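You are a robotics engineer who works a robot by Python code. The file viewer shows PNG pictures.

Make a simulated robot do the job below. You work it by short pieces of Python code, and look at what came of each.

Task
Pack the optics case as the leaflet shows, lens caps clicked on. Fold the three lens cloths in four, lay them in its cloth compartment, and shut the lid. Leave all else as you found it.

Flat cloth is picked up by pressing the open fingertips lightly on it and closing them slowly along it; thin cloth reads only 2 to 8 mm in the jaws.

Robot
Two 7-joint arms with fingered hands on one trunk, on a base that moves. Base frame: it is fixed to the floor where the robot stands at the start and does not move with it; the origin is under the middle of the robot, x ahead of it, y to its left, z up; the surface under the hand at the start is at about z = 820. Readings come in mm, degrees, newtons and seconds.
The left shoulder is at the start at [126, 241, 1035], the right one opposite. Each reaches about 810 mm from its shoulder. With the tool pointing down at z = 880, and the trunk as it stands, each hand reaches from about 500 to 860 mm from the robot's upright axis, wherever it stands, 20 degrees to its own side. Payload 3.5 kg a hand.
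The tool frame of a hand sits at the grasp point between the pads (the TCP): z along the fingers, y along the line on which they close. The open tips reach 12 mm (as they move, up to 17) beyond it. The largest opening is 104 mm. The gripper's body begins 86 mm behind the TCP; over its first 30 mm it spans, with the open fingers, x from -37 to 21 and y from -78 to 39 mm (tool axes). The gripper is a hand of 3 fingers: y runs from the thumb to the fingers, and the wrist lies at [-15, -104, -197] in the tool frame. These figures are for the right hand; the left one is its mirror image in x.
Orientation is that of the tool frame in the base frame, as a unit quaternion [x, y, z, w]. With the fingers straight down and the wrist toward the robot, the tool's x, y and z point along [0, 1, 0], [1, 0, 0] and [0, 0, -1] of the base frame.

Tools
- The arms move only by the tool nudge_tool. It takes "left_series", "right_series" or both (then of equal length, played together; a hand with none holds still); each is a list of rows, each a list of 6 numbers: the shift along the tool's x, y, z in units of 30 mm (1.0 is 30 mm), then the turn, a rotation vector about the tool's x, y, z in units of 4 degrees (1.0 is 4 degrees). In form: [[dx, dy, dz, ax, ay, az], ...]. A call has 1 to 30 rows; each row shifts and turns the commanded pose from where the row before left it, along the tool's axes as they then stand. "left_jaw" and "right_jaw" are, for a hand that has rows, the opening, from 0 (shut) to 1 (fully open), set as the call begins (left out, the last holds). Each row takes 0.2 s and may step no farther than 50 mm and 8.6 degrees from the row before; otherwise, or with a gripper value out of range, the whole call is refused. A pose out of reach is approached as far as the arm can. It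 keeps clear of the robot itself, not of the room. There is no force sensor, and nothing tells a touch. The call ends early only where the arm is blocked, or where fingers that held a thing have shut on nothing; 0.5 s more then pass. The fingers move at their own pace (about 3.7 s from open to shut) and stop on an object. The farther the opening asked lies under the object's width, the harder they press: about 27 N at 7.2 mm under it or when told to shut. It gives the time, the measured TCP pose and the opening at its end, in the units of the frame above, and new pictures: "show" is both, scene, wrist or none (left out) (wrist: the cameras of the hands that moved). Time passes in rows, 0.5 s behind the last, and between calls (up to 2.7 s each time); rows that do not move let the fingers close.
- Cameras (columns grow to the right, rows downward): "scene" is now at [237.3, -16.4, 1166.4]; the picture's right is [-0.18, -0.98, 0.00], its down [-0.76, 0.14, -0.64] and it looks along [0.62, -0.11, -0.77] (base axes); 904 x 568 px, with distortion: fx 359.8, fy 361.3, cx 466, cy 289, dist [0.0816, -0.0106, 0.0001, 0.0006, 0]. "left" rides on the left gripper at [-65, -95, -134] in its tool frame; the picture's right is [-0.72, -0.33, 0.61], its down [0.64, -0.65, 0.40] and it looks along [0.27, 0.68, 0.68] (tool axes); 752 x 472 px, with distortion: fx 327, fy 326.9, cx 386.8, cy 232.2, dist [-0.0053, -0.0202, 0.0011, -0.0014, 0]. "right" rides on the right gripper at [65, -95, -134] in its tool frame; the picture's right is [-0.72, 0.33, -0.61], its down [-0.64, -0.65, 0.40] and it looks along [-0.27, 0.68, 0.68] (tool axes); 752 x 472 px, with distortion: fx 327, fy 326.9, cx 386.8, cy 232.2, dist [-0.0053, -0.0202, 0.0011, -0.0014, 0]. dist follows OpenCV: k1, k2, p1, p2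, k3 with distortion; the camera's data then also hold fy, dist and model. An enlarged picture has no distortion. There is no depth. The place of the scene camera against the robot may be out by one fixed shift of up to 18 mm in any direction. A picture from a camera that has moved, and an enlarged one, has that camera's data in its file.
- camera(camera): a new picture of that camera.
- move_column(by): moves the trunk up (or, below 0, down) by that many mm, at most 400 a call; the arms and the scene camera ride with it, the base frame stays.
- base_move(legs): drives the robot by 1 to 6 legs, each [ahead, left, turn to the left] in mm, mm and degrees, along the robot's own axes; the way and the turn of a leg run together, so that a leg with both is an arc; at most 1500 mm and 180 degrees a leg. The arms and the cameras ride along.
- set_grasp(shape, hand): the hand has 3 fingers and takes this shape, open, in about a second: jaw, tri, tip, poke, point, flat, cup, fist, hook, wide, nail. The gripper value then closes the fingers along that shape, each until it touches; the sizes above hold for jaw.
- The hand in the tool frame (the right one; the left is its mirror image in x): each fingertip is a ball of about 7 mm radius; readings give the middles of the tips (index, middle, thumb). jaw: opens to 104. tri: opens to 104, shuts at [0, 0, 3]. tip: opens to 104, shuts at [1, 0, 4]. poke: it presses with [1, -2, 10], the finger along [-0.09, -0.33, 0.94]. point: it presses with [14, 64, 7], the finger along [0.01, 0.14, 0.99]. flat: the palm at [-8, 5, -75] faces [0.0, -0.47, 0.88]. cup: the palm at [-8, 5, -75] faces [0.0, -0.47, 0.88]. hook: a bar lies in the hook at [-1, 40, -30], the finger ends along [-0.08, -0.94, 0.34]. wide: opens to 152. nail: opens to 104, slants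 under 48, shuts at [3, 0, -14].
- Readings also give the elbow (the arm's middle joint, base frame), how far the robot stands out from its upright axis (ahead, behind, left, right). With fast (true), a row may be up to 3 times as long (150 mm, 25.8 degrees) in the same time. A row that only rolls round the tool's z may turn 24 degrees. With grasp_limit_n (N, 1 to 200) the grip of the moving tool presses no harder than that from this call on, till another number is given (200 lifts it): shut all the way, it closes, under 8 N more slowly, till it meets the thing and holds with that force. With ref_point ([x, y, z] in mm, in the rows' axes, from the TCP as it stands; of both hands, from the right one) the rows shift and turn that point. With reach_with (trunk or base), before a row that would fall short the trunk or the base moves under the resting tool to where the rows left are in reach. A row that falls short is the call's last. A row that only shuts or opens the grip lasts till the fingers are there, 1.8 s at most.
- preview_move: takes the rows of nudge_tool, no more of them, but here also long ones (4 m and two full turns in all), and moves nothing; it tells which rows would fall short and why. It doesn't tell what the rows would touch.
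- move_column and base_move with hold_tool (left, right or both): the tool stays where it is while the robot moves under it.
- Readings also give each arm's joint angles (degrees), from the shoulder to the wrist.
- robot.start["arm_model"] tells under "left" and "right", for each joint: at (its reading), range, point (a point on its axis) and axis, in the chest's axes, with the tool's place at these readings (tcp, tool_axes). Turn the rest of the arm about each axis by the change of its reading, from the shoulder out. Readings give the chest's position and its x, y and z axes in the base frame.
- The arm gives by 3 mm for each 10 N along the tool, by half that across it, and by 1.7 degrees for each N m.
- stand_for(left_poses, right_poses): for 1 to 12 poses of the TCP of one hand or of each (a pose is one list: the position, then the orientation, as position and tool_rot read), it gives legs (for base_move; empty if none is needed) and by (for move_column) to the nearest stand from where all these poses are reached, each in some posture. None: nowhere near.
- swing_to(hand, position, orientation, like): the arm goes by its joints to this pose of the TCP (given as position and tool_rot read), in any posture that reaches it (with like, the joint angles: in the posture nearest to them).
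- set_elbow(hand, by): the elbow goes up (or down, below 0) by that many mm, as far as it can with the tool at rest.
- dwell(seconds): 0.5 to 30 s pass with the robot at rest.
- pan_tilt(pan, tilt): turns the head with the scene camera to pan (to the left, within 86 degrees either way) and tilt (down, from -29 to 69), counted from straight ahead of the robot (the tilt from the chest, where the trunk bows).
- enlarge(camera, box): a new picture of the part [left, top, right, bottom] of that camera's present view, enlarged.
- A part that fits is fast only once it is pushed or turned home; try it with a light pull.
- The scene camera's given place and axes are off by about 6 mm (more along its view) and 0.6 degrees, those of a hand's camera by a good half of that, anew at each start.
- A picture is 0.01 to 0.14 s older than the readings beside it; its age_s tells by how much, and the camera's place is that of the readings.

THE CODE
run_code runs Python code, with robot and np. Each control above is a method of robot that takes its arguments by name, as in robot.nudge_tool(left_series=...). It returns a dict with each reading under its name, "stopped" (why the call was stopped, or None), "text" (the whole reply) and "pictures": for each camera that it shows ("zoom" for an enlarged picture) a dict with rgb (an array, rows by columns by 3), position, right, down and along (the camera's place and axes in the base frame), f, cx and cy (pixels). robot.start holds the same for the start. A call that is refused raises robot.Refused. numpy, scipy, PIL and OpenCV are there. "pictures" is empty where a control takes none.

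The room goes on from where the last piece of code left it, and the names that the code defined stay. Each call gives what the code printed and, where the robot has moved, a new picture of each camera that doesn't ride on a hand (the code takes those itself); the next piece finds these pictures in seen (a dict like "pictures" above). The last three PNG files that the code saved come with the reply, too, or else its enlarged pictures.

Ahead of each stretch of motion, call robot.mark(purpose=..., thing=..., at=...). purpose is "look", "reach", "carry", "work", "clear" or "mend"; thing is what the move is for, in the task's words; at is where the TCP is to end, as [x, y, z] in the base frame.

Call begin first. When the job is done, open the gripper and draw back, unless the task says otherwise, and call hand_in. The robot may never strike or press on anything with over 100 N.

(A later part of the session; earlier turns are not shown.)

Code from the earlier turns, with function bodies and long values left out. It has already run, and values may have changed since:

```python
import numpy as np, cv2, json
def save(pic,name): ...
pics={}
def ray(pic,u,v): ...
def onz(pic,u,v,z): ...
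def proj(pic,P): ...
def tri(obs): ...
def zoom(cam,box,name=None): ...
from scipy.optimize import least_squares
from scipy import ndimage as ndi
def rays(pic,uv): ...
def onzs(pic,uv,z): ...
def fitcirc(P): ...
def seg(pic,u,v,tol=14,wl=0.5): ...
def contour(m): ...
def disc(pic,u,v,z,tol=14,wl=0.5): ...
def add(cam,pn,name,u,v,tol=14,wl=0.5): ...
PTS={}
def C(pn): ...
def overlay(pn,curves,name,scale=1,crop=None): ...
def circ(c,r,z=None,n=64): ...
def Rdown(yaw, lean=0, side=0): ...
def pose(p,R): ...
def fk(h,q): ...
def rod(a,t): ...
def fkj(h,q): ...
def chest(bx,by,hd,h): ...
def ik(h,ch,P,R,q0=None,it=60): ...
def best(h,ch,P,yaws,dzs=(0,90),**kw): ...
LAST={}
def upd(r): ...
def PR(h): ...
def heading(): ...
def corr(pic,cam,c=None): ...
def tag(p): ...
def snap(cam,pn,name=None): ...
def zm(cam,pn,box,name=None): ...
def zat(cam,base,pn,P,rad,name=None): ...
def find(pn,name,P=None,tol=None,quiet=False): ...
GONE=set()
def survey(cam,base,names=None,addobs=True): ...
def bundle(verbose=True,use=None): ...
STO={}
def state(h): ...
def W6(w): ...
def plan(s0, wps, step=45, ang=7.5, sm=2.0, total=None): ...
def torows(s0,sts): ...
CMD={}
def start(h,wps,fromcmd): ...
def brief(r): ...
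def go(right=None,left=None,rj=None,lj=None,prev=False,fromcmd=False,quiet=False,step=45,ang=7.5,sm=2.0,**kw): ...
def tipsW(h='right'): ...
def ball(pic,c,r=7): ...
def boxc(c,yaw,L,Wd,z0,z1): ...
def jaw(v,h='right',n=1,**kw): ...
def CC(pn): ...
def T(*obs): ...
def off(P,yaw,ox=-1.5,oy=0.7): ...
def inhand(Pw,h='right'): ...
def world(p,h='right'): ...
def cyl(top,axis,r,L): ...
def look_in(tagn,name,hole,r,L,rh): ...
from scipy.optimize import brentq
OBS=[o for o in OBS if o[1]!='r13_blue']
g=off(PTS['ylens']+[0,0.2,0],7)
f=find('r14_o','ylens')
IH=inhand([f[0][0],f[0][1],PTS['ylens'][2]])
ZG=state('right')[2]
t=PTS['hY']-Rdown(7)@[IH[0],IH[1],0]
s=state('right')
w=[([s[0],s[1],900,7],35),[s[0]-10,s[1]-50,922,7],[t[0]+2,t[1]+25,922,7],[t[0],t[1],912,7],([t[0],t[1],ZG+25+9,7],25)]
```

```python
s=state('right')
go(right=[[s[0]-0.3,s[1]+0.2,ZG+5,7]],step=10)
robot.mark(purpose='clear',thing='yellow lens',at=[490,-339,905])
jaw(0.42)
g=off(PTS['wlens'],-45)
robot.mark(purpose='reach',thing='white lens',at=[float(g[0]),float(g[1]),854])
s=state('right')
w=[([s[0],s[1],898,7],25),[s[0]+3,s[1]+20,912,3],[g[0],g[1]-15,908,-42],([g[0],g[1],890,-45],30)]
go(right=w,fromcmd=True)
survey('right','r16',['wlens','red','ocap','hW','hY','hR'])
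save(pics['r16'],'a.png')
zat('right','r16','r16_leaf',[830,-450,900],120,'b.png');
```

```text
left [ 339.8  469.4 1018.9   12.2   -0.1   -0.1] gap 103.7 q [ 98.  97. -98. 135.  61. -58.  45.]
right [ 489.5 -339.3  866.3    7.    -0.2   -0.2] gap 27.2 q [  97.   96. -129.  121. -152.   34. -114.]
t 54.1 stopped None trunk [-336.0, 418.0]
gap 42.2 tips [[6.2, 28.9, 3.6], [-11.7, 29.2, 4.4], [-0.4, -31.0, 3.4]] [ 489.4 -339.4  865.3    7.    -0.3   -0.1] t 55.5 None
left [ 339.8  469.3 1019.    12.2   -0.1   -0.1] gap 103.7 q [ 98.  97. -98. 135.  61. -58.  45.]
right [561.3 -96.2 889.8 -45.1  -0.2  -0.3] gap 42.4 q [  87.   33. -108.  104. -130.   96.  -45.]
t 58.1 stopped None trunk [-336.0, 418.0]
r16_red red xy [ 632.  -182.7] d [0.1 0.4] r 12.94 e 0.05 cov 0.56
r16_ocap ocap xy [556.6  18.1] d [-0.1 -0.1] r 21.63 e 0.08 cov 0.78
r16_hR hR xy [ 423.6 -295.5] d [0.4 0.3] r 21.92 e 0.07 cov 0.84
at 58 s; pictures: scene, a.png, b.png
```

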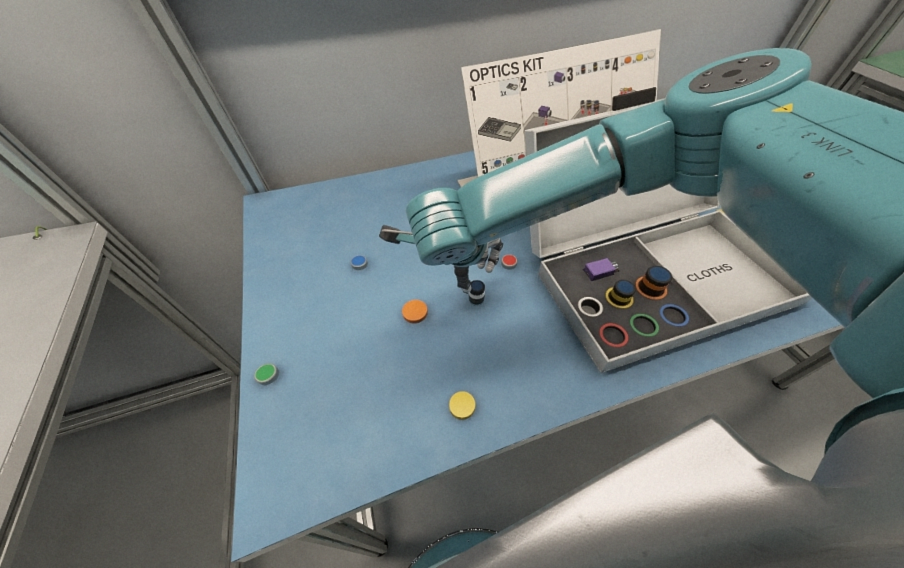

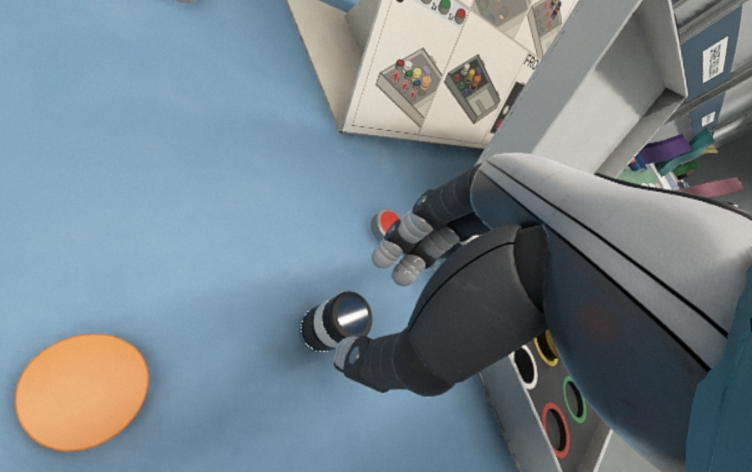

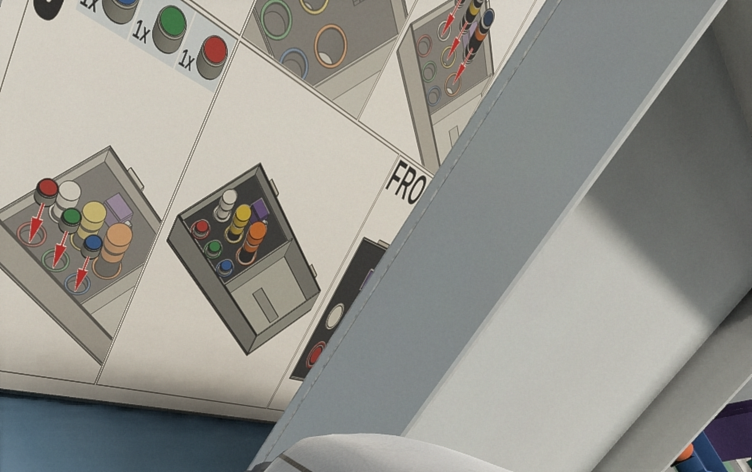

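```python
g=off(PTS['wlens'],-45)
go(right=[[g[0],g[1],855,-45]],step=25)
jaw(0.16)
snap('right','r17');zat('right','r17','r17_o',PTS['wlens']-[0,0,15],45,'c.png')
f=find('r17_o','wlens',tol=20)
IH=inhand([f[0][0],f[0][1],PTS['wlens'][2]]) if f else inhand(PTS['wlens']);print('in hand',IH); ZG=state('right')[2]
GONE.add('wlens')
t=PTS['hW']-Rdown(7)@[IH[0],IH[1],0]
robot.mark(purpose='carry',thing='white lens',at=[float(t[0]),float(t[1]),860])
s=state('right')
w=[([s[0],s[1],885,-45],30),[s[0]-15,s[1]-35,910,-35],[t[0]+4,t[1]+15,910,5],([t[0],t[1],ZG+25+9,7],20)]
go(right=w)
look_in('18','wlens','hW',14.2,42,15.7)
survey('right','r18',['hW','hY','hR','hG','hB'])
```

```text
left [ 339.7  469.4 1018.9   12.2   -0.1   -0.1] gap 103.7 q [ 98.  97. -98. 135.  61. -58.  45.]
right [560.3 -96.4 855.  -45.    0.3   0. ] gap 42.4 q [  83.   31. -110.  100. -134.   93.  -43.]
t 59.3 stopped None trunk [-336.0, 418.0]
gap 25.3 tips [[5.7, 19.0, 2.6], [-11.2, 18.7, 2.7], [0.1, -18.5, 1.8]] [560.5 -96.7 854.7 -45.    0.3   0. ] t 60.5 None
in hand [-1.2  0.6 -6.4]
left [ 339.7  469.4 1019.    12.2   -0.1   -0.1] gap 103.7 q [ 98.  97. -98. 135.  61. -58.  45.]
right [ 483.  -282.3  888.1    6.9    0.     0.3] gap 25.3 q [  93.   91. -124.  130. -156.   45. -104.]
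t 63.2 stopped None trunk [-336.0, 418.0]
r18_x wlens xy [ 485.7 -284.5] d [ 1.9 -1. ] r 10.36 e 0.11 cov 1.00
top [ 483.7 -283.5  894.5] bottom [ 483.7 -283.2  852.5] hole [ 484.  -283.4  844. ]
r18_hW hW xy [ 483.9 -283.5] d [-0.  -0.2] r 20.49 e 0.04 cov 0.62
at 63 s; pictures: scene, c.png, a.png, b.png
```

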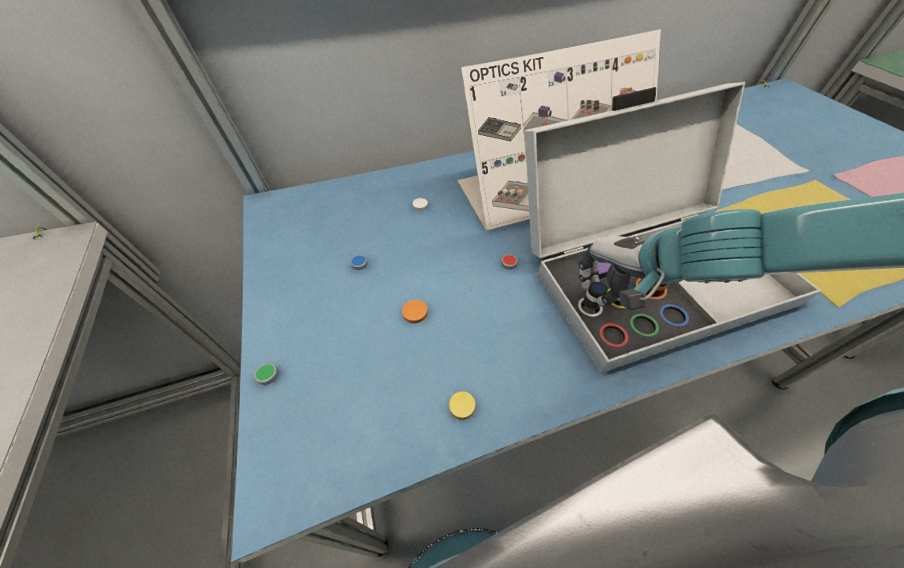

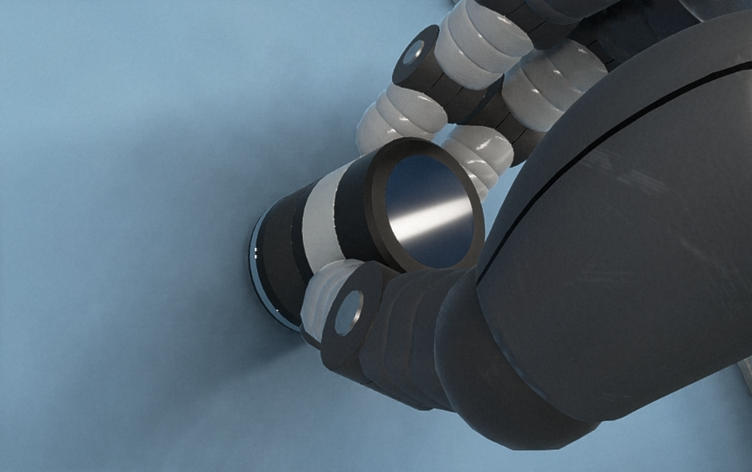

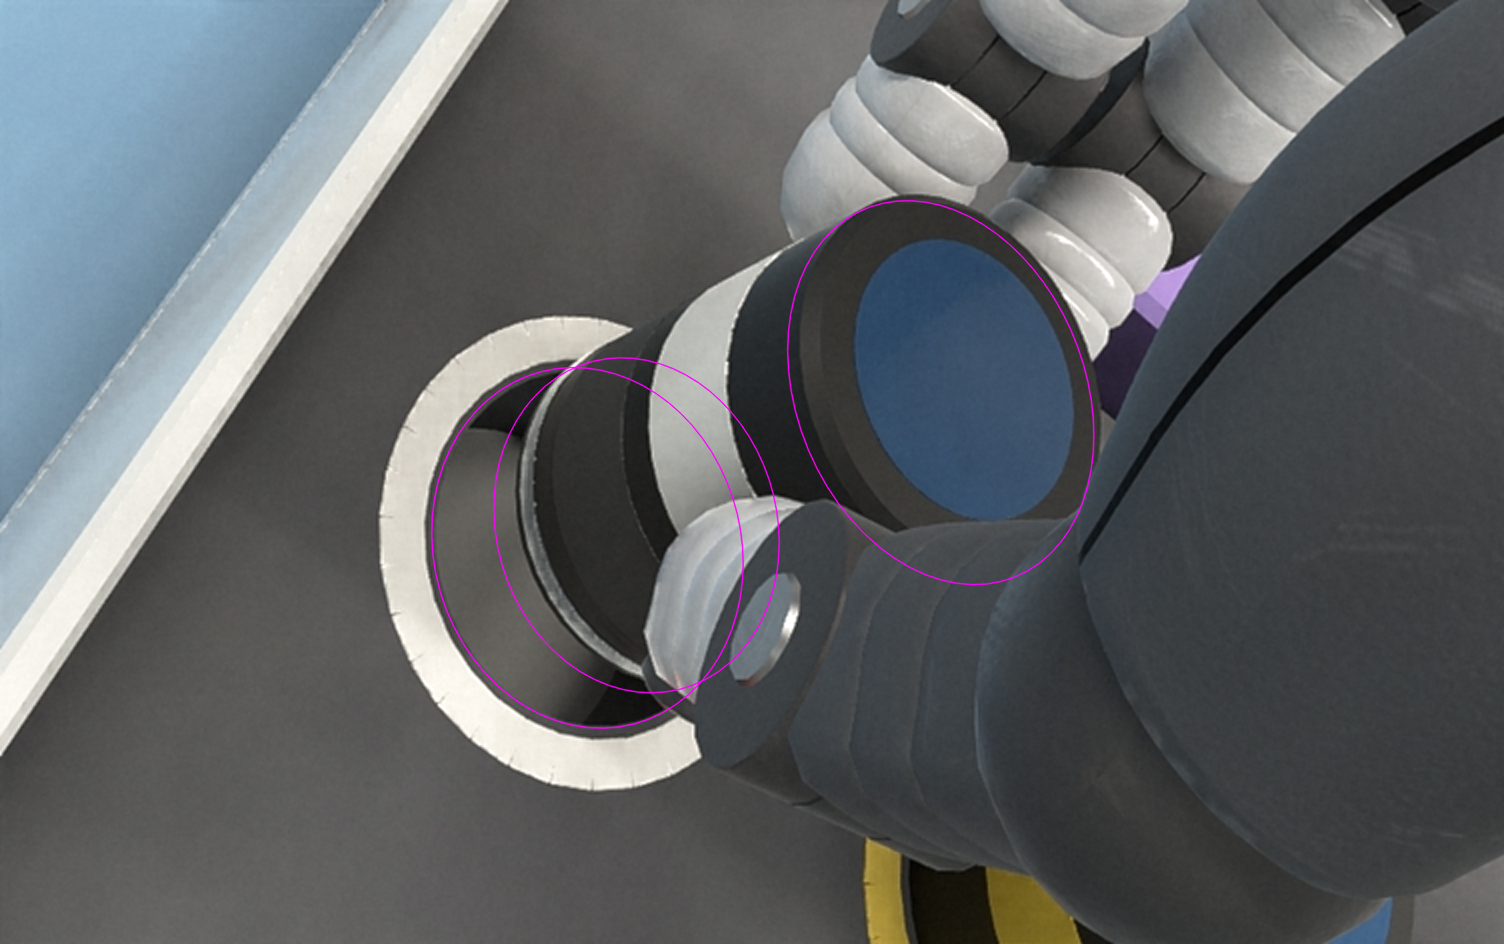

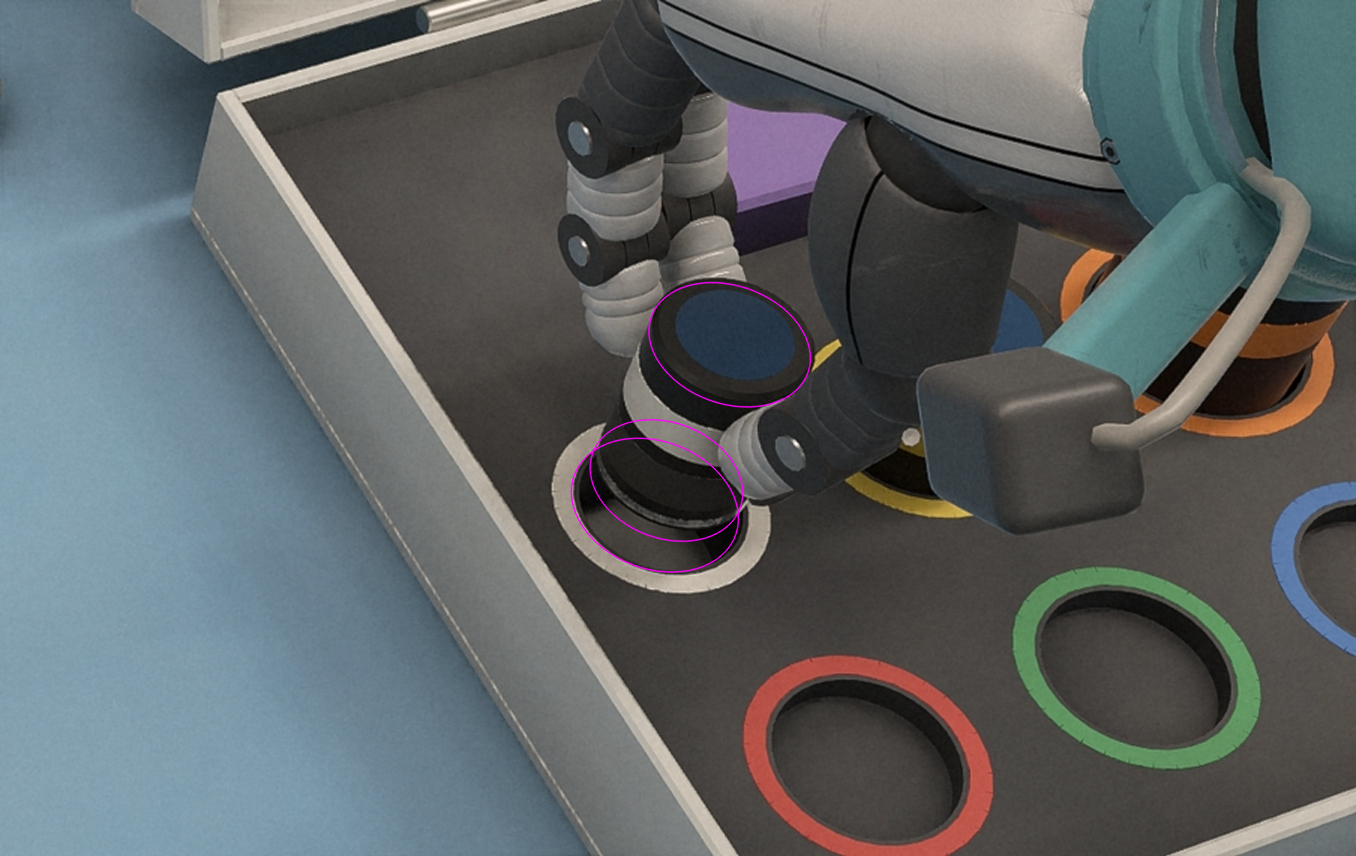

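```python
survey('scene','s18',['hR','hG','hB','red','ocap'])
bundle(verbose=False)
def top3(rp,sp,name,P):
    a=find(rp,name,P);b=find(sp,name,P)
    return T((rp,*a[1]),(sp,*b[1]))
top=world(IH)
t3,e=top3('r18_x','s18_x','wlens',top);print(t3,e)
def fitring(obs,z,r,x0):
    Q=np.concatenate([onzs(CC(pn),(np.array(uv,float)+0.5)/sc-0.5,z) for pn,sc,uv in obs])[:,:2]
    rr=least_squares(lambda x:np.hypot(*(Q-x).T)-r,x0[:2]);return rr.x,rr.fun
ob=[('r18_x',2,[(519,470),(521,520),(537,575),(568,625),(610,663),(527,425),(545,392)]),('s18_x',1.5,[(612,497),(640,517),(680,529),(715,528)])]
for r_ in (13.6,14.2):
  for o in ob: print(r_,fitring([o],t3[2]-42,r_,t3))
print(PTS['hW'],STO['r18'])
```

```text
s18_hR hR xy [ 423.  -297.1] d [-0.2 -1.2] r 21.88 e 0.07 cov 1.00
s18_hG hG xy [ 430.  -354.5] d [-0.2 -1.2] r 21.93 e 0.07 cov 1.00
s18_hB hB xy [ 437.1 -412. ] d [-0.2 -1.3] r 22.03 e 0.07 cov 1.00
s18_red red xy [ 631.7 -184.3] d [-0.2 -1.3] r 12.92 e 0.09 cov 1.00
s18_ocap ocap xy [556.3  17. ] d [-0.4 -1.2] r 21.95 e 0.08 cov 1.00
{'scene': array([ 1.03,  0.53, -2.95, -0.26, -0.18,  0.27, -7.72,  1.38, -7.03]), 'left': array([-3.06, -0.38, -2.45, -0.04,  0.13,  0.17]), 'right': array([-0.78, -0.15,  5.4 ,  0.34,  0.11, -0.02])} sd right [1.17 0.81 1.32 0.06 0.07 0.06]
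rms 0.12 []
r18_x wlens xy [ 485.6 -284.5] d [ 1.9 -1.1] r 10.37 e 0.11 cov 1.00
s18_x wlens xy [ 485.4 -285.4] d [ 1.7 -1.9] r 10.64 e 0.07 cov 1.00
[ 485.6 -284.5  894.5] [0.0, 0.0]
13.6 (array([ 485.6, -283.6]), array([-0.2, -0.3, -0.3,  0. ,  0.5,  0.2,  0.4]))
13.6 (array([ 485.2, -284.2]), array([ 0.4, -0.2, -0.3,  0.4]))
14.2 (array([ 486.1, -284.1]), array([-0.1, -0.2, -0.2, -0. ,  0.3,  0.2,  0.2]))
14.2 (array([ 485.7, -284.6]), array([ 0.3, -0.2, -0.3,  0.3]))
[ 483.9 -283.5  844.1] [ 0.  0.  0.  0. -0.  0.]
at 63 s; pictures: 212_zoom.png, 213_zoom.png, 214_zoom.png
```

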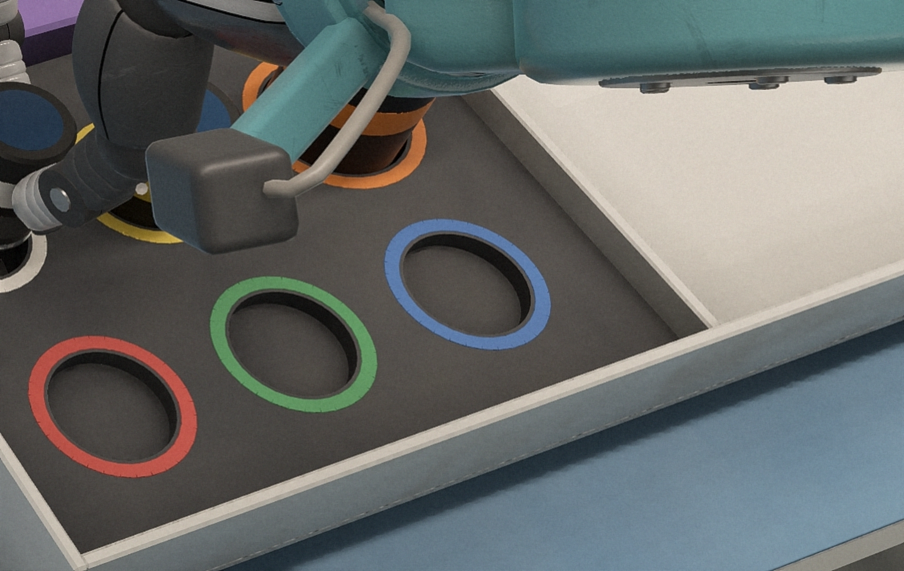

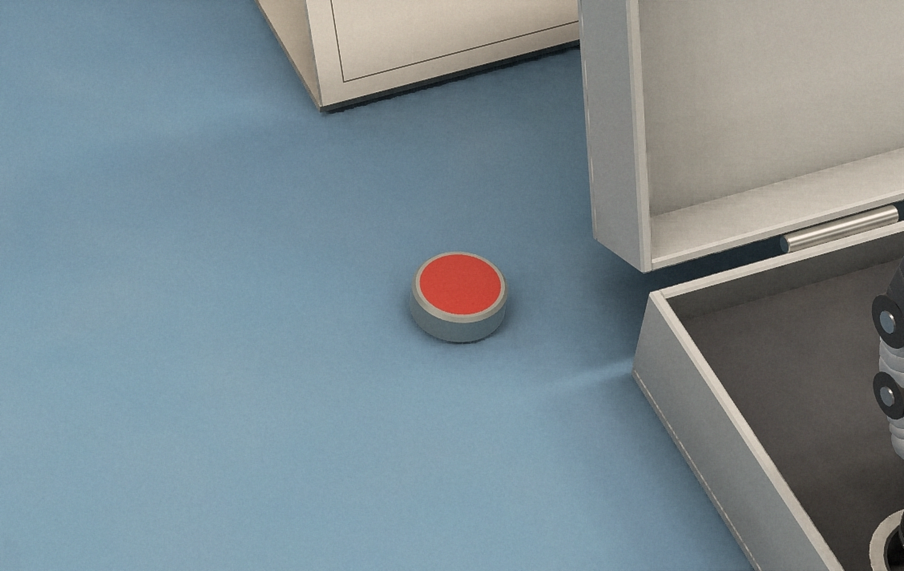

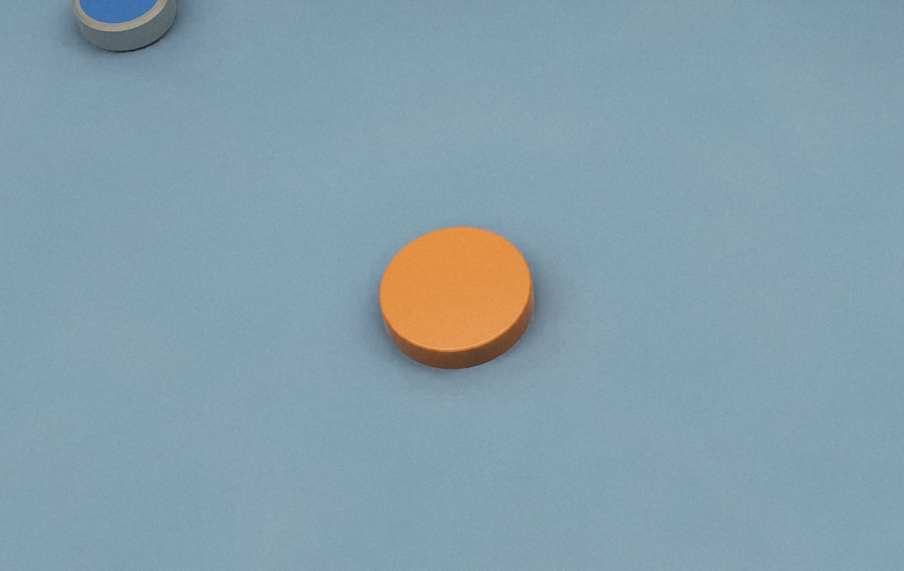

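```python
s=state('right')
go(right=[[s[0]-1.8,s[1]+0.8,882,7],[s[0]-1.8,s[1]+0.8,ZG+5,7]],step=9)
snap('scene','s19');zat('scene','s19','s19_x',PTS['hW']+[0,0,20],50,'a.png');
print(state('right')[2]-CMD['right'][2])
assert state('right')[2]-CMD['right'][2]<2.5
robot.mark(purpose='clear',thing='white lens',at=[481,-282,900])
jaw(0.38)
g=off(PTS['ocap'],7)
robot.mark(purpose='reach',thing='orange lens cap',at=[float(g[0]),float(g[1]),830])
s=state('right')
w=[([s[0],s[1],888,7],25),[s[0]+3,s[1]+25,902,7],[g[0]-5,g[1]-30,885,7],([g[0],g[1],858,7],30)]
go(right=w,fromcmd=True,rj=0.58)
survey('right','r20',['ocap','blue','red'])
save(pics['r20'],'b.png')
survey('scene','s20',['hR','hG','hB','red'])
zat('scene','s20','s20_x',PTS['hY']+[0,0,20],70,'c.png');
```

```text
left [ 339.7  469.4 1019.    12.2   -0.1   -0.1] gap 103.7 q [ 98.  97. -98. 135.  61. -58.  45.]
right [ 481.6 -281.3  859.8    7.1   -0.     0. ] gap 24.9 q [  89.   87. -126.  127. -164.   43.  -97.]
t 64.8 stopped None trunk [-336.0, 418.0]
0.09999999999990905
gap 40.3 tips [[5.8, 27.2, 4.0], [-10.6, 25.5, 4.3], [0.1, -26.8, 1.9]] [ 481.6 -281.4  860.     7.1   -0.     0. ] t 66.2 None
left [ 339.8  469.3 1019.    12.2   -0.1   -0.1] gap 103.7 q [ 98.  97. -98. 135.  61. -58.  46.]
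right [555.6  19.9 858.3   7.1  -0.2  -0.1] gap 58.7 q [  84.   27. -110.  102. -147.   69.  -80.]
t 68.8 stopped None trunk [-335.0, 419.0]
r20_ocap ocap xy [556.5  18.3] d [-0.4  0.1] r 22.00 e 0.09 cov 0.91
r20_blue blue xy [697.8 110.4] d [-0.6 -0.2] r 13.22 e 0.06 cov 1.00
r20_red red xy [ 631.2 -182.2] d [-0.8  1. ] r 12.93 e 0.11 cov 1.00
s20_hR hR xy [ 422.8 -297. ] d [-0.2 -1. ] r 21.90 e 0.07 cov 1.00
s20_hG hG xy [ 429.9 -354.5] d [-0.2 -1. ] r 21.96 e 0.07 cov 1.00
s20_hB hB xy [ 436.9 -412. ] d [-0.2 -1. ] r 22.05 e 0.07 cov 1.00
s20_red red xy [ 631.9 -184.2] d [-0.2 -1. ] r 12.93 e 0.10 cov 1.00
at 69 s; pictures: scene, a.png, b.png, c.png
```

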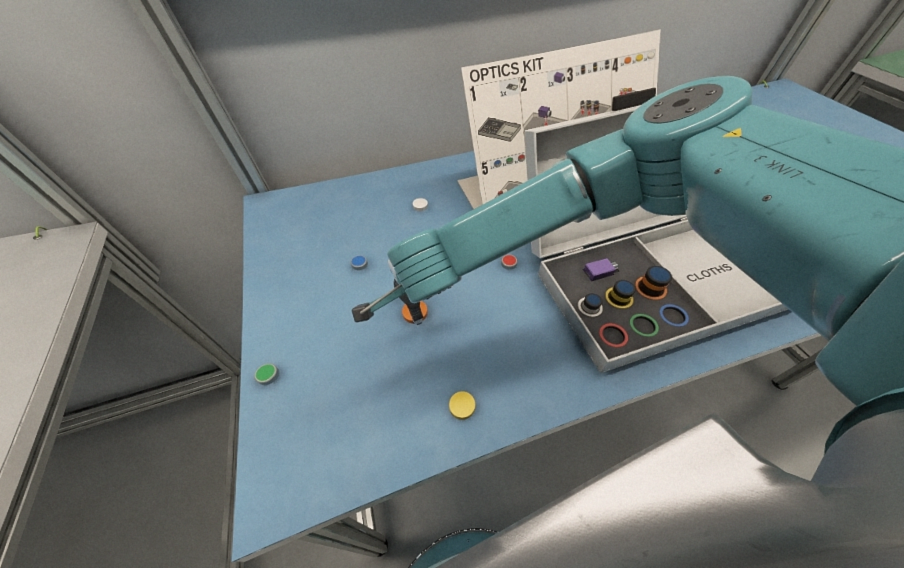

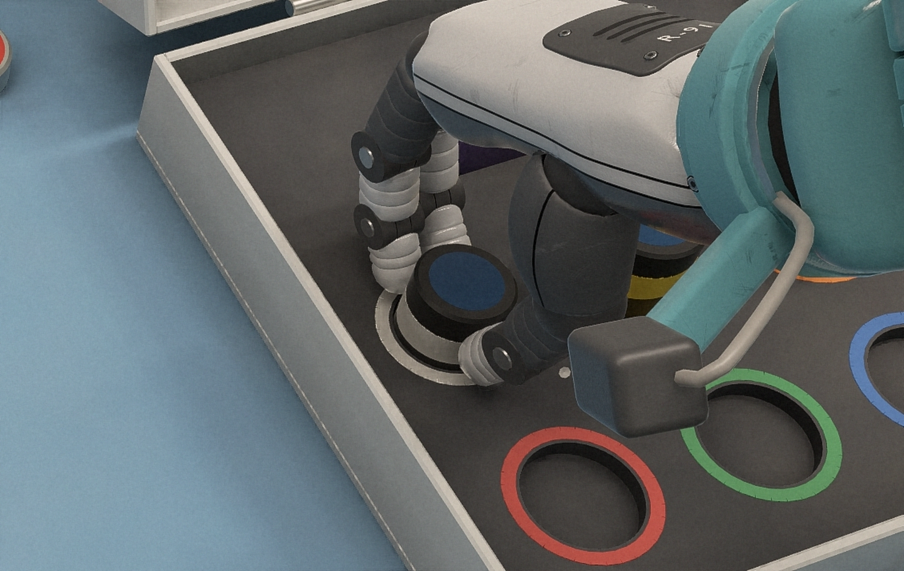

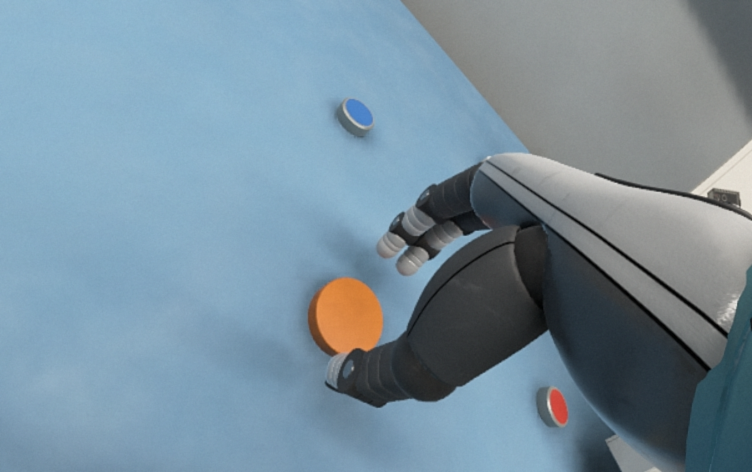

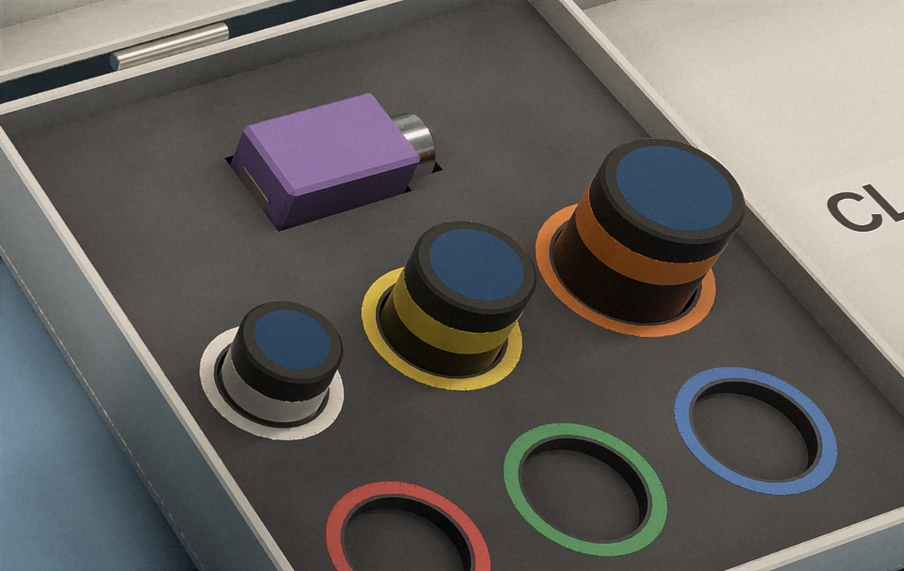

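```python
bundle(verbose=False)
def findC(pn,name,P,**k):
    f=find(pn,name,P,quiet=True,**k)
    if f is None: return None
    return onz(CC(pn),*f[1],P[2]),f
LT={}
for n,h,z in [('olens','hO',882.2),('ylens','hY',874.2),('wlens','hW',866)]:
    LT[n]=findC('s20_x',n,[*PTS[h][:2],z])[0];print(n,LT[n],LT[n]-PTS[h])
g=off(PTS['ocap'],7)
go(right=[[g[0],g[1],840,7],([g[0],g[1],829.3,7],8)],step=20)
print(LAST['right_fingertips'])
jaw(0.3)
snap('right','r21');zat('right','r21','r21_o',PTS['ocap'],40,'a.png')
snap('scene','s21');zat('scene','s21','s21_o',PTS['ocap'],40,'b.png')
f=find('r21_o','ocap')
```

```text
{'scene': array([ 0.98,  0.64, -3.14, -0.26, -0.18,  0.26, -7.46,  1.35, -7.1 ]), 'left': array([-3.06, -0.35, -2.41, -0.04,  0.14,  0.16]), 'right': array([-0.8 , -0.22,  5.35,  0.33,  0.13, -0.04])} sd right [1.16 0.8  1.32 0.06 0.06 0.05]
rms 0.12 []
olens [ 498.6 -404.4  882.2] [-0.3  1.  38. ]
ylens [ 490.7 -341.   874.2] [-0.2 -0.1 30. ]
wlens [ 483.  -283.1  866. ] [-0.9  0.3 21.8]
left [ 339.4  469.3 1019.    12.2   -0.1   -0.1] gap 103.7 q [ 98.  97. -98. 135.  61. -58.  46.]
right [556.3  19.7 832.    7.   -0.    0. ] gap 60.0 q [  80.   26. -111.   98. -150.   67.  -78.]
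t 70.3 stopped None trunk [-335.0, 419.0]
[[6.4, 36.7, 4.1], [-11.1, 36.8, 3.5], [-0.3, -38.2, 3.0]]
gap 37.8 tips [[6.0, 21.2, 2.2], [-11.0, 21.5, 3.8], [-0.6, -32.1, 2.5]] [554.   20.3 831.8   7.1  -0.4   0.1] t 71.8 None
r21_o ocap xy [550.3  18. ] d [-6.5 -0.2] r 21.74 e 0.26 cov 0.53
at 72 s; pictures: scene, a.png, b.png
```

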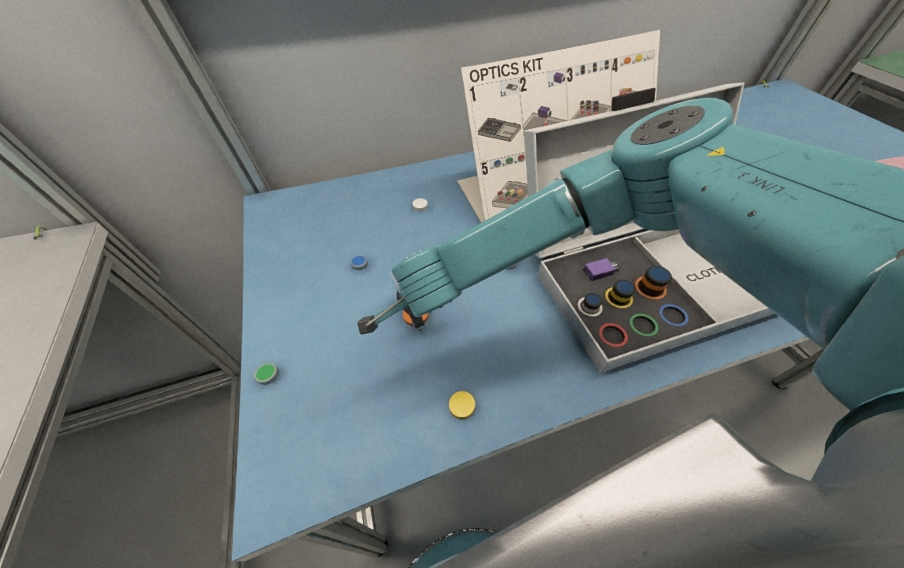

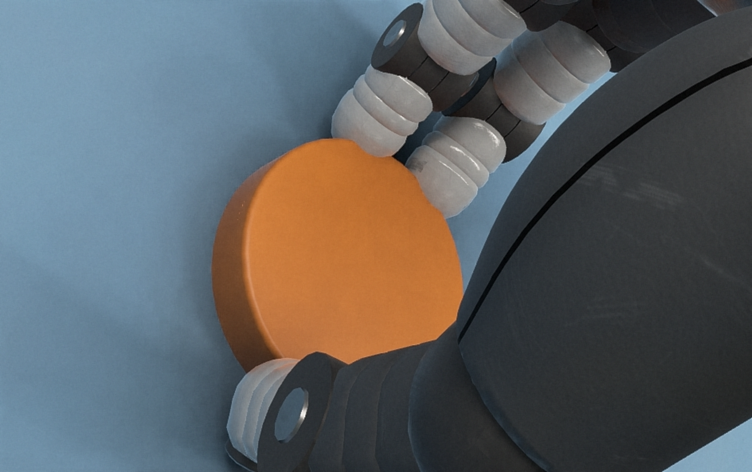

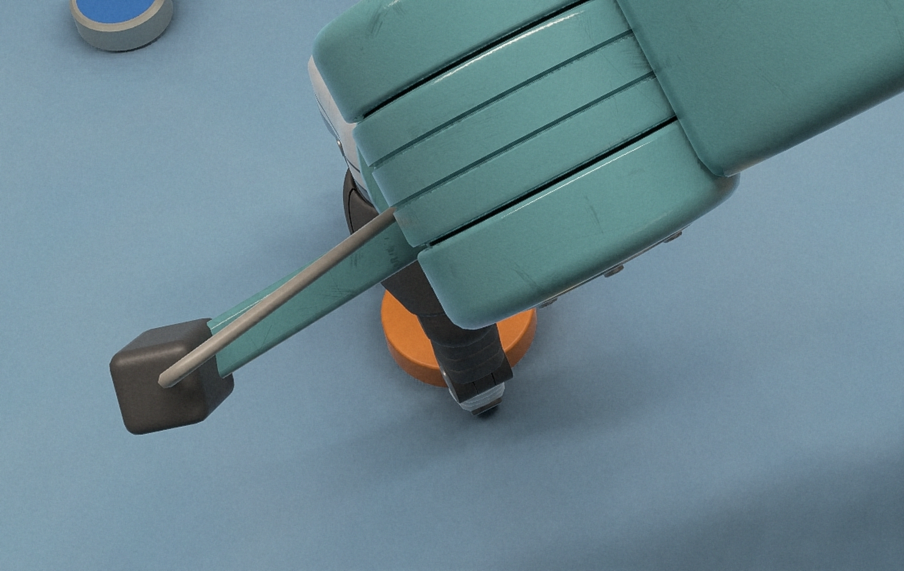

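```python
robot.mark(purpose='carry',thing='orange lens cap',at=[499,-404,885])
s=CMD['right']
go(right=[([s[0],s[1],840,7],6),[s[0],s[1]-2,865,7]],step=20,fromcmd=True)
print(LAST['right_fingertips'])
snap('right','r22');zat('right','r22','r22_o',world([0,0,3]),40,'a.png')
snap('scene','s22');zat('scene','s22','s22_o',world([0,0,3]),40,'b.png')
```

```text
left [ 339.7  469.4 1019.    12.2   -0.1   -0.1] gap 103.7 q [ 98.  97. -98. 135.  61. -58.  46.]
right [555.5  17.4 865.3   7.1  -0.    0. ] gap 36.3 q [  84.   28. -110.  103. -147.   70.  -80.]
t 73.3 stopped None trunk [-335.0, 419.0]
[[5.4, 21.5, 3.0], [-12.6, 22.0, 4.1], [-1.0, -30.6, 2.7]]
at 73 s; pictures: scene, a.png, b.png
```

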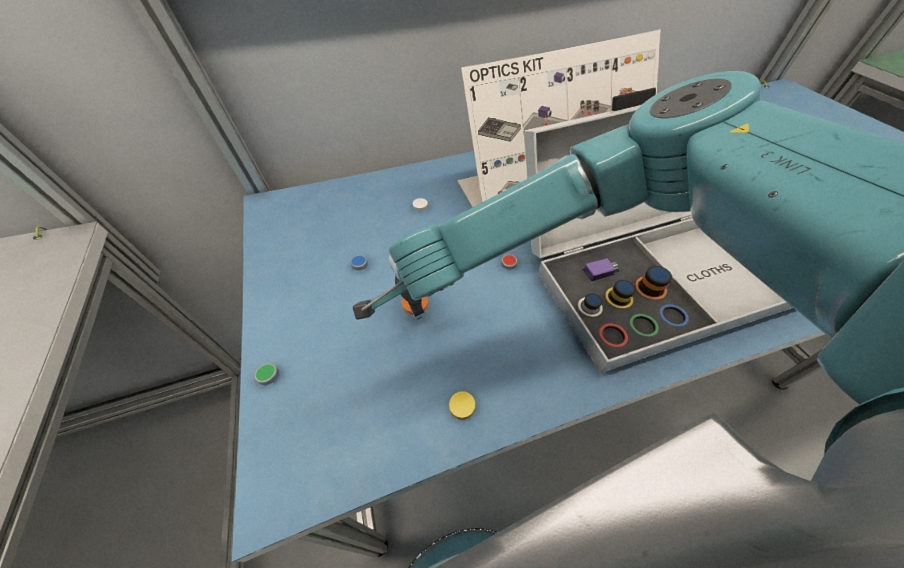

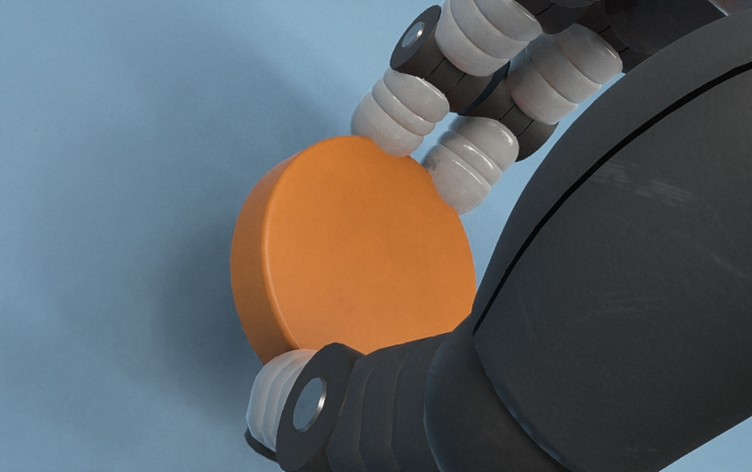

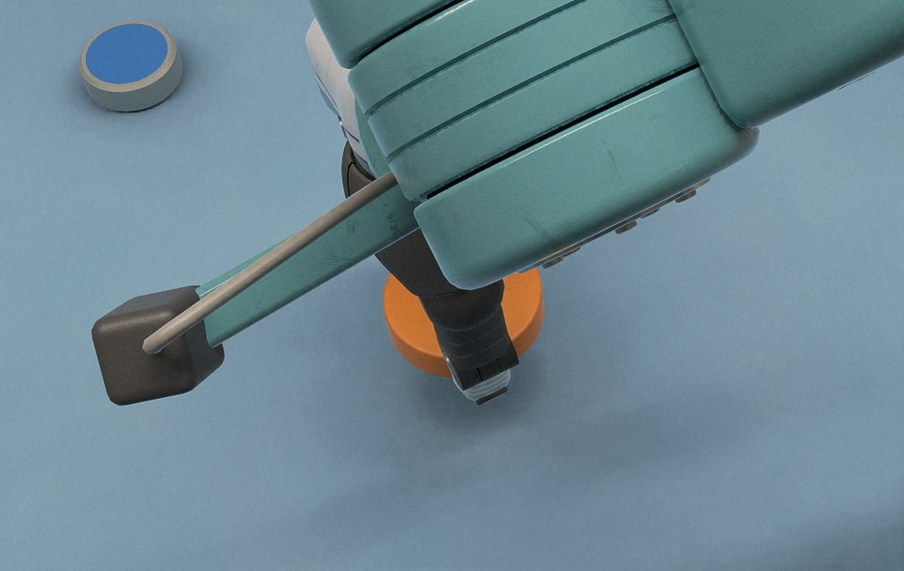

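```python
def capmask(pic,u,v,kind):
    rgb=cv2.GaussianBlur(np.asarray(pic['rgb']).astype(np.uint8),(0,0),0.7)
    lab=cv2.cvtColor(rgb,cv2.COLOR_RGB2LAB).astype(float);a=lab[...,1]-128;b=lab[...,2]-128
    if kind=='ocap': m=(a*0.6+b*0.8>17)&(a>4)
    elif kind=='ycap': m=(b>22)&(a<12)
    else: m=kind(lab)
    m=ndi.binary_opening(m,iterations=2)
    L,n=ndi.label(m);return ndi.binary_fill_holes(L==L[int(v),int(u)])
def sdfcyl(Q,top,ax,r,h,rd=0.8):
    d=Q-top;z=d@ax;rho=np.linalg.norm(d-z[...,None]*ax,axis=-1)
    qx=rho-(r-rd);qz=np.abs(z-h/2)-(h/2-rd)
    return np.minimum(np.maximum(qx,qz),0)+np.hypot(np.maximum(qx,0),np.maximum(qz,0))-rd
def raydist(o,w,top,ax,r,h):
    w=w/np.linalg.norm(w,axis=1)[:,None];t0=w@(top+ax*h/2-o);lo=t0-r*1.3;hi=t0+r*1.3
    for _ in range(32):
        m1=lo+(hi-lo)*.382;m2=lo+(hi-lo)*.618
        k=sdfcyl(o+w*m1[:,None],top,ax,r,h)<sdfcyl(o+w*m2[:,None],top,ax,r,h)
        hi=np.where(k,m2,hi);lo=np.where(k,lo,m1)
    return sdfcyl(o+w*((lo+hi)/2)[:,None],top,ax,r,h)
def fitcap(views,top0,r,h,free=False,tiltsig=3,extra=None):
    # views: list of (picname, contour pts)
    RS=[rays(CC(pn),c) for pn,c in views]
    def unpack(x):
        ax=np.array([x[3],x[4],-1.]);ax/=np.linalg.norm(ax);return x[:3],ax,(x[5] if free else r),(x[6] if free else h)
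    x=np.r_[top0,0,0,r,h][:7 if free else 5]
    def res(x): return np.concatenate([raydist(o,w,*unpack(x)) for o,w in RS])
    for th in (4,2,1,0.5,0.35):
        k=np.abs(res(x))<th
        s=least_squares(lambda x:np.r_[res(x)[k]/0.5,x[3:5]/np.radians(tiltsig)],x,loss='soft_l1',f_scale=0.5,diff_step=None,x_scale=[1,1,1,.05,.05,1,1][:len(x)],jac=lambda x:np.array([(np.r_[res(x+d)[k]/0.5,(x+d)[3:5]/np.radians(tiltsig)]-np.r_[res(x-d)[k]/0.5,(x-d)[3:5]/np.radians(tiltsig)])/(2*np.abs(d).sum()) for d in np.diag([.05,.05,.05,.002,.002,.05,.05][:len(x)])]).T,max_nfev=12)
        x=s.x
    top,ax,rr,hh=unpack(x)
    with np.printoptions(precision=2): print('cap top',top,'axis deg (toward x,y at foot)',np.degrees(x[3:5]),'r,h',round(rr,2),round(hh,2),'inliers',k.sum(),'/',len(k),'rms %.2f'%np.std(res(x)[k]))
    return top,ax,rr,hh
def capview(pn,P,kind,stepn=6):
    pic=CC(pn);u,v=proj(pic,P)[0];m=capmask(pic,u,v,kind);c=contour(m)[::stepn];H,W=m.shape
    return pn,c[(c[:,0]>1)&(c[:,1]>1)&(c[:,0]<W-2)&(c[:,1]<H-2)]
o=fitcap([capview(pn,PTS['ocap'],'ocap') for pn in('r20_ocap','s18_ocap','r4_ocap','r5_ocap')],PTS['ocap'],22.2,9.6,free=True,tiltsig=0.01)
CAPD={'ocap':o[2:]}
GONE.add('ocap')
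IH=np.array([-1.3,-3.5,3.0])
t=LT['olens']-Rdown(7)@[IH[0],IH[1],0]
s=state('right')
go(right=[[s[0]-5,s[1]-40,905,7],[t[0]+2,t[1]+60,918,7],[t[0],t[1],914,7],([t[0],t[1],903,7],20)])
def look_cap(tagn,kind,hole,P=None):
    top=world(IH) if P is None else P
    survey('right','r'+tagn,['hW','hY','hO','hR','hG','hB']);survey('scene','s'+tagn,['hR','hG','hB'])
    zat('right','r'+tagn,'r%s_x'%tagn,top-[0,0,10],42);zat('scene','s'+tagn,'s%s_x'%tagn,top-[0,0,10],42)
    bundle(verbose=False)
    o=fitcap([capview(c+tagn+'_x',top+[0,6,0],kind) for c in 'rs'],top,*CAPD[kind])
    cur=cyl(*o)
    overlay(CC('r%s_x'%tagn),cur+LENSC,'a.png',2);overlay(CC('s%s_x'%tagn),cur+LENSC,'b.png',1.5)
    return o
LENSC=[circ(LT['olens']-[0,0,1],19.8)]
o=look_cap('23','ocap','hO');print(LT['olens'],o[0]+o[1]*o[3],inhand(o[0]))
```

```text
cap top [556.83  18.12 828.9 ] axis deg (toward x,y at foot) [0. 0.] r,h 22.66 3.62 inliers 350 / 455 rms 0.09
left [ 339.7  469.4 1019.    12.2   -0.1   -0.1] gap 103.7 q [ 98.  98. -97. 135.  61. -58.  45.]
right [ 501.4 -402.7  901.7    7.1    0.2   -0.1] gap 35.3 q [  91.  104. -115.  114. -125.   29. -144.]
t 76.4 stopped None trunk [-335.0, 419.0]
r23_hW hW xy [ 484.1 -283.4] d [0.2 0.1] r 20.46 e 0.05 cov 0.75
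r23_hY hY xy [ 491.2 -341. ] d [ 0.2 -0.1] r 23.06 e 0.06 cov 0.72
r23_hO hO xy [ 499.1 -405.6] d [ 0.3 -0.2] r 26.09 e 0.05 cov 0.56
r23_hR hR xy [ 423.2 -296. ] d [ 0.1 -0. ] r 21.97 e 0.04 cov 0.78
r23_hG hG xy [ 430.2 -353.5] d [ 0.1 -0.1] r 21.99 e 0.04 cov 1.00
s23_hR hR xy [ 422.8 -296.8] d [-0.2 -0.8] r 21.86 e 0.06 cov 1.00
s23_hG hG xy [ 429.9 -354.2] d [-0.3 -0.8] r 21.98 e 0.07 cov 1.00
s23_hB hB xy [ 436.9 -411.8] d [-0.3 -0.8] r 22.09 e 0.08 cov 1.00
{'scene': array([ 0.93,  0.74, -3.24, -0.26, -0.18,  0.26, -7.31,  1.35, -7.09]), 'left': array([-3.07, -0.34, -2.41, -0.04,  0.14,  0.16]), 'right': array([-0.81, -0.22,  5.34,  0.34,  0.13, -0.04])} sd right [1.16 0.8  1.32 0.06 0.06 0.05]
rms 0.12 []
cap top [ 498.05 -404.58  895.14] axis deg (toward x,y at foot) [ 7.89 -8.58] r,h 22.66 3.62 inliers 101 / 192 rms 0.16
[ 498.6 -404.4  882.2] [ 498.5 -405.1  891.6] [-1.4 -3.6  6.5]
at 76 s; pictures: scene, a.png, b.png
```

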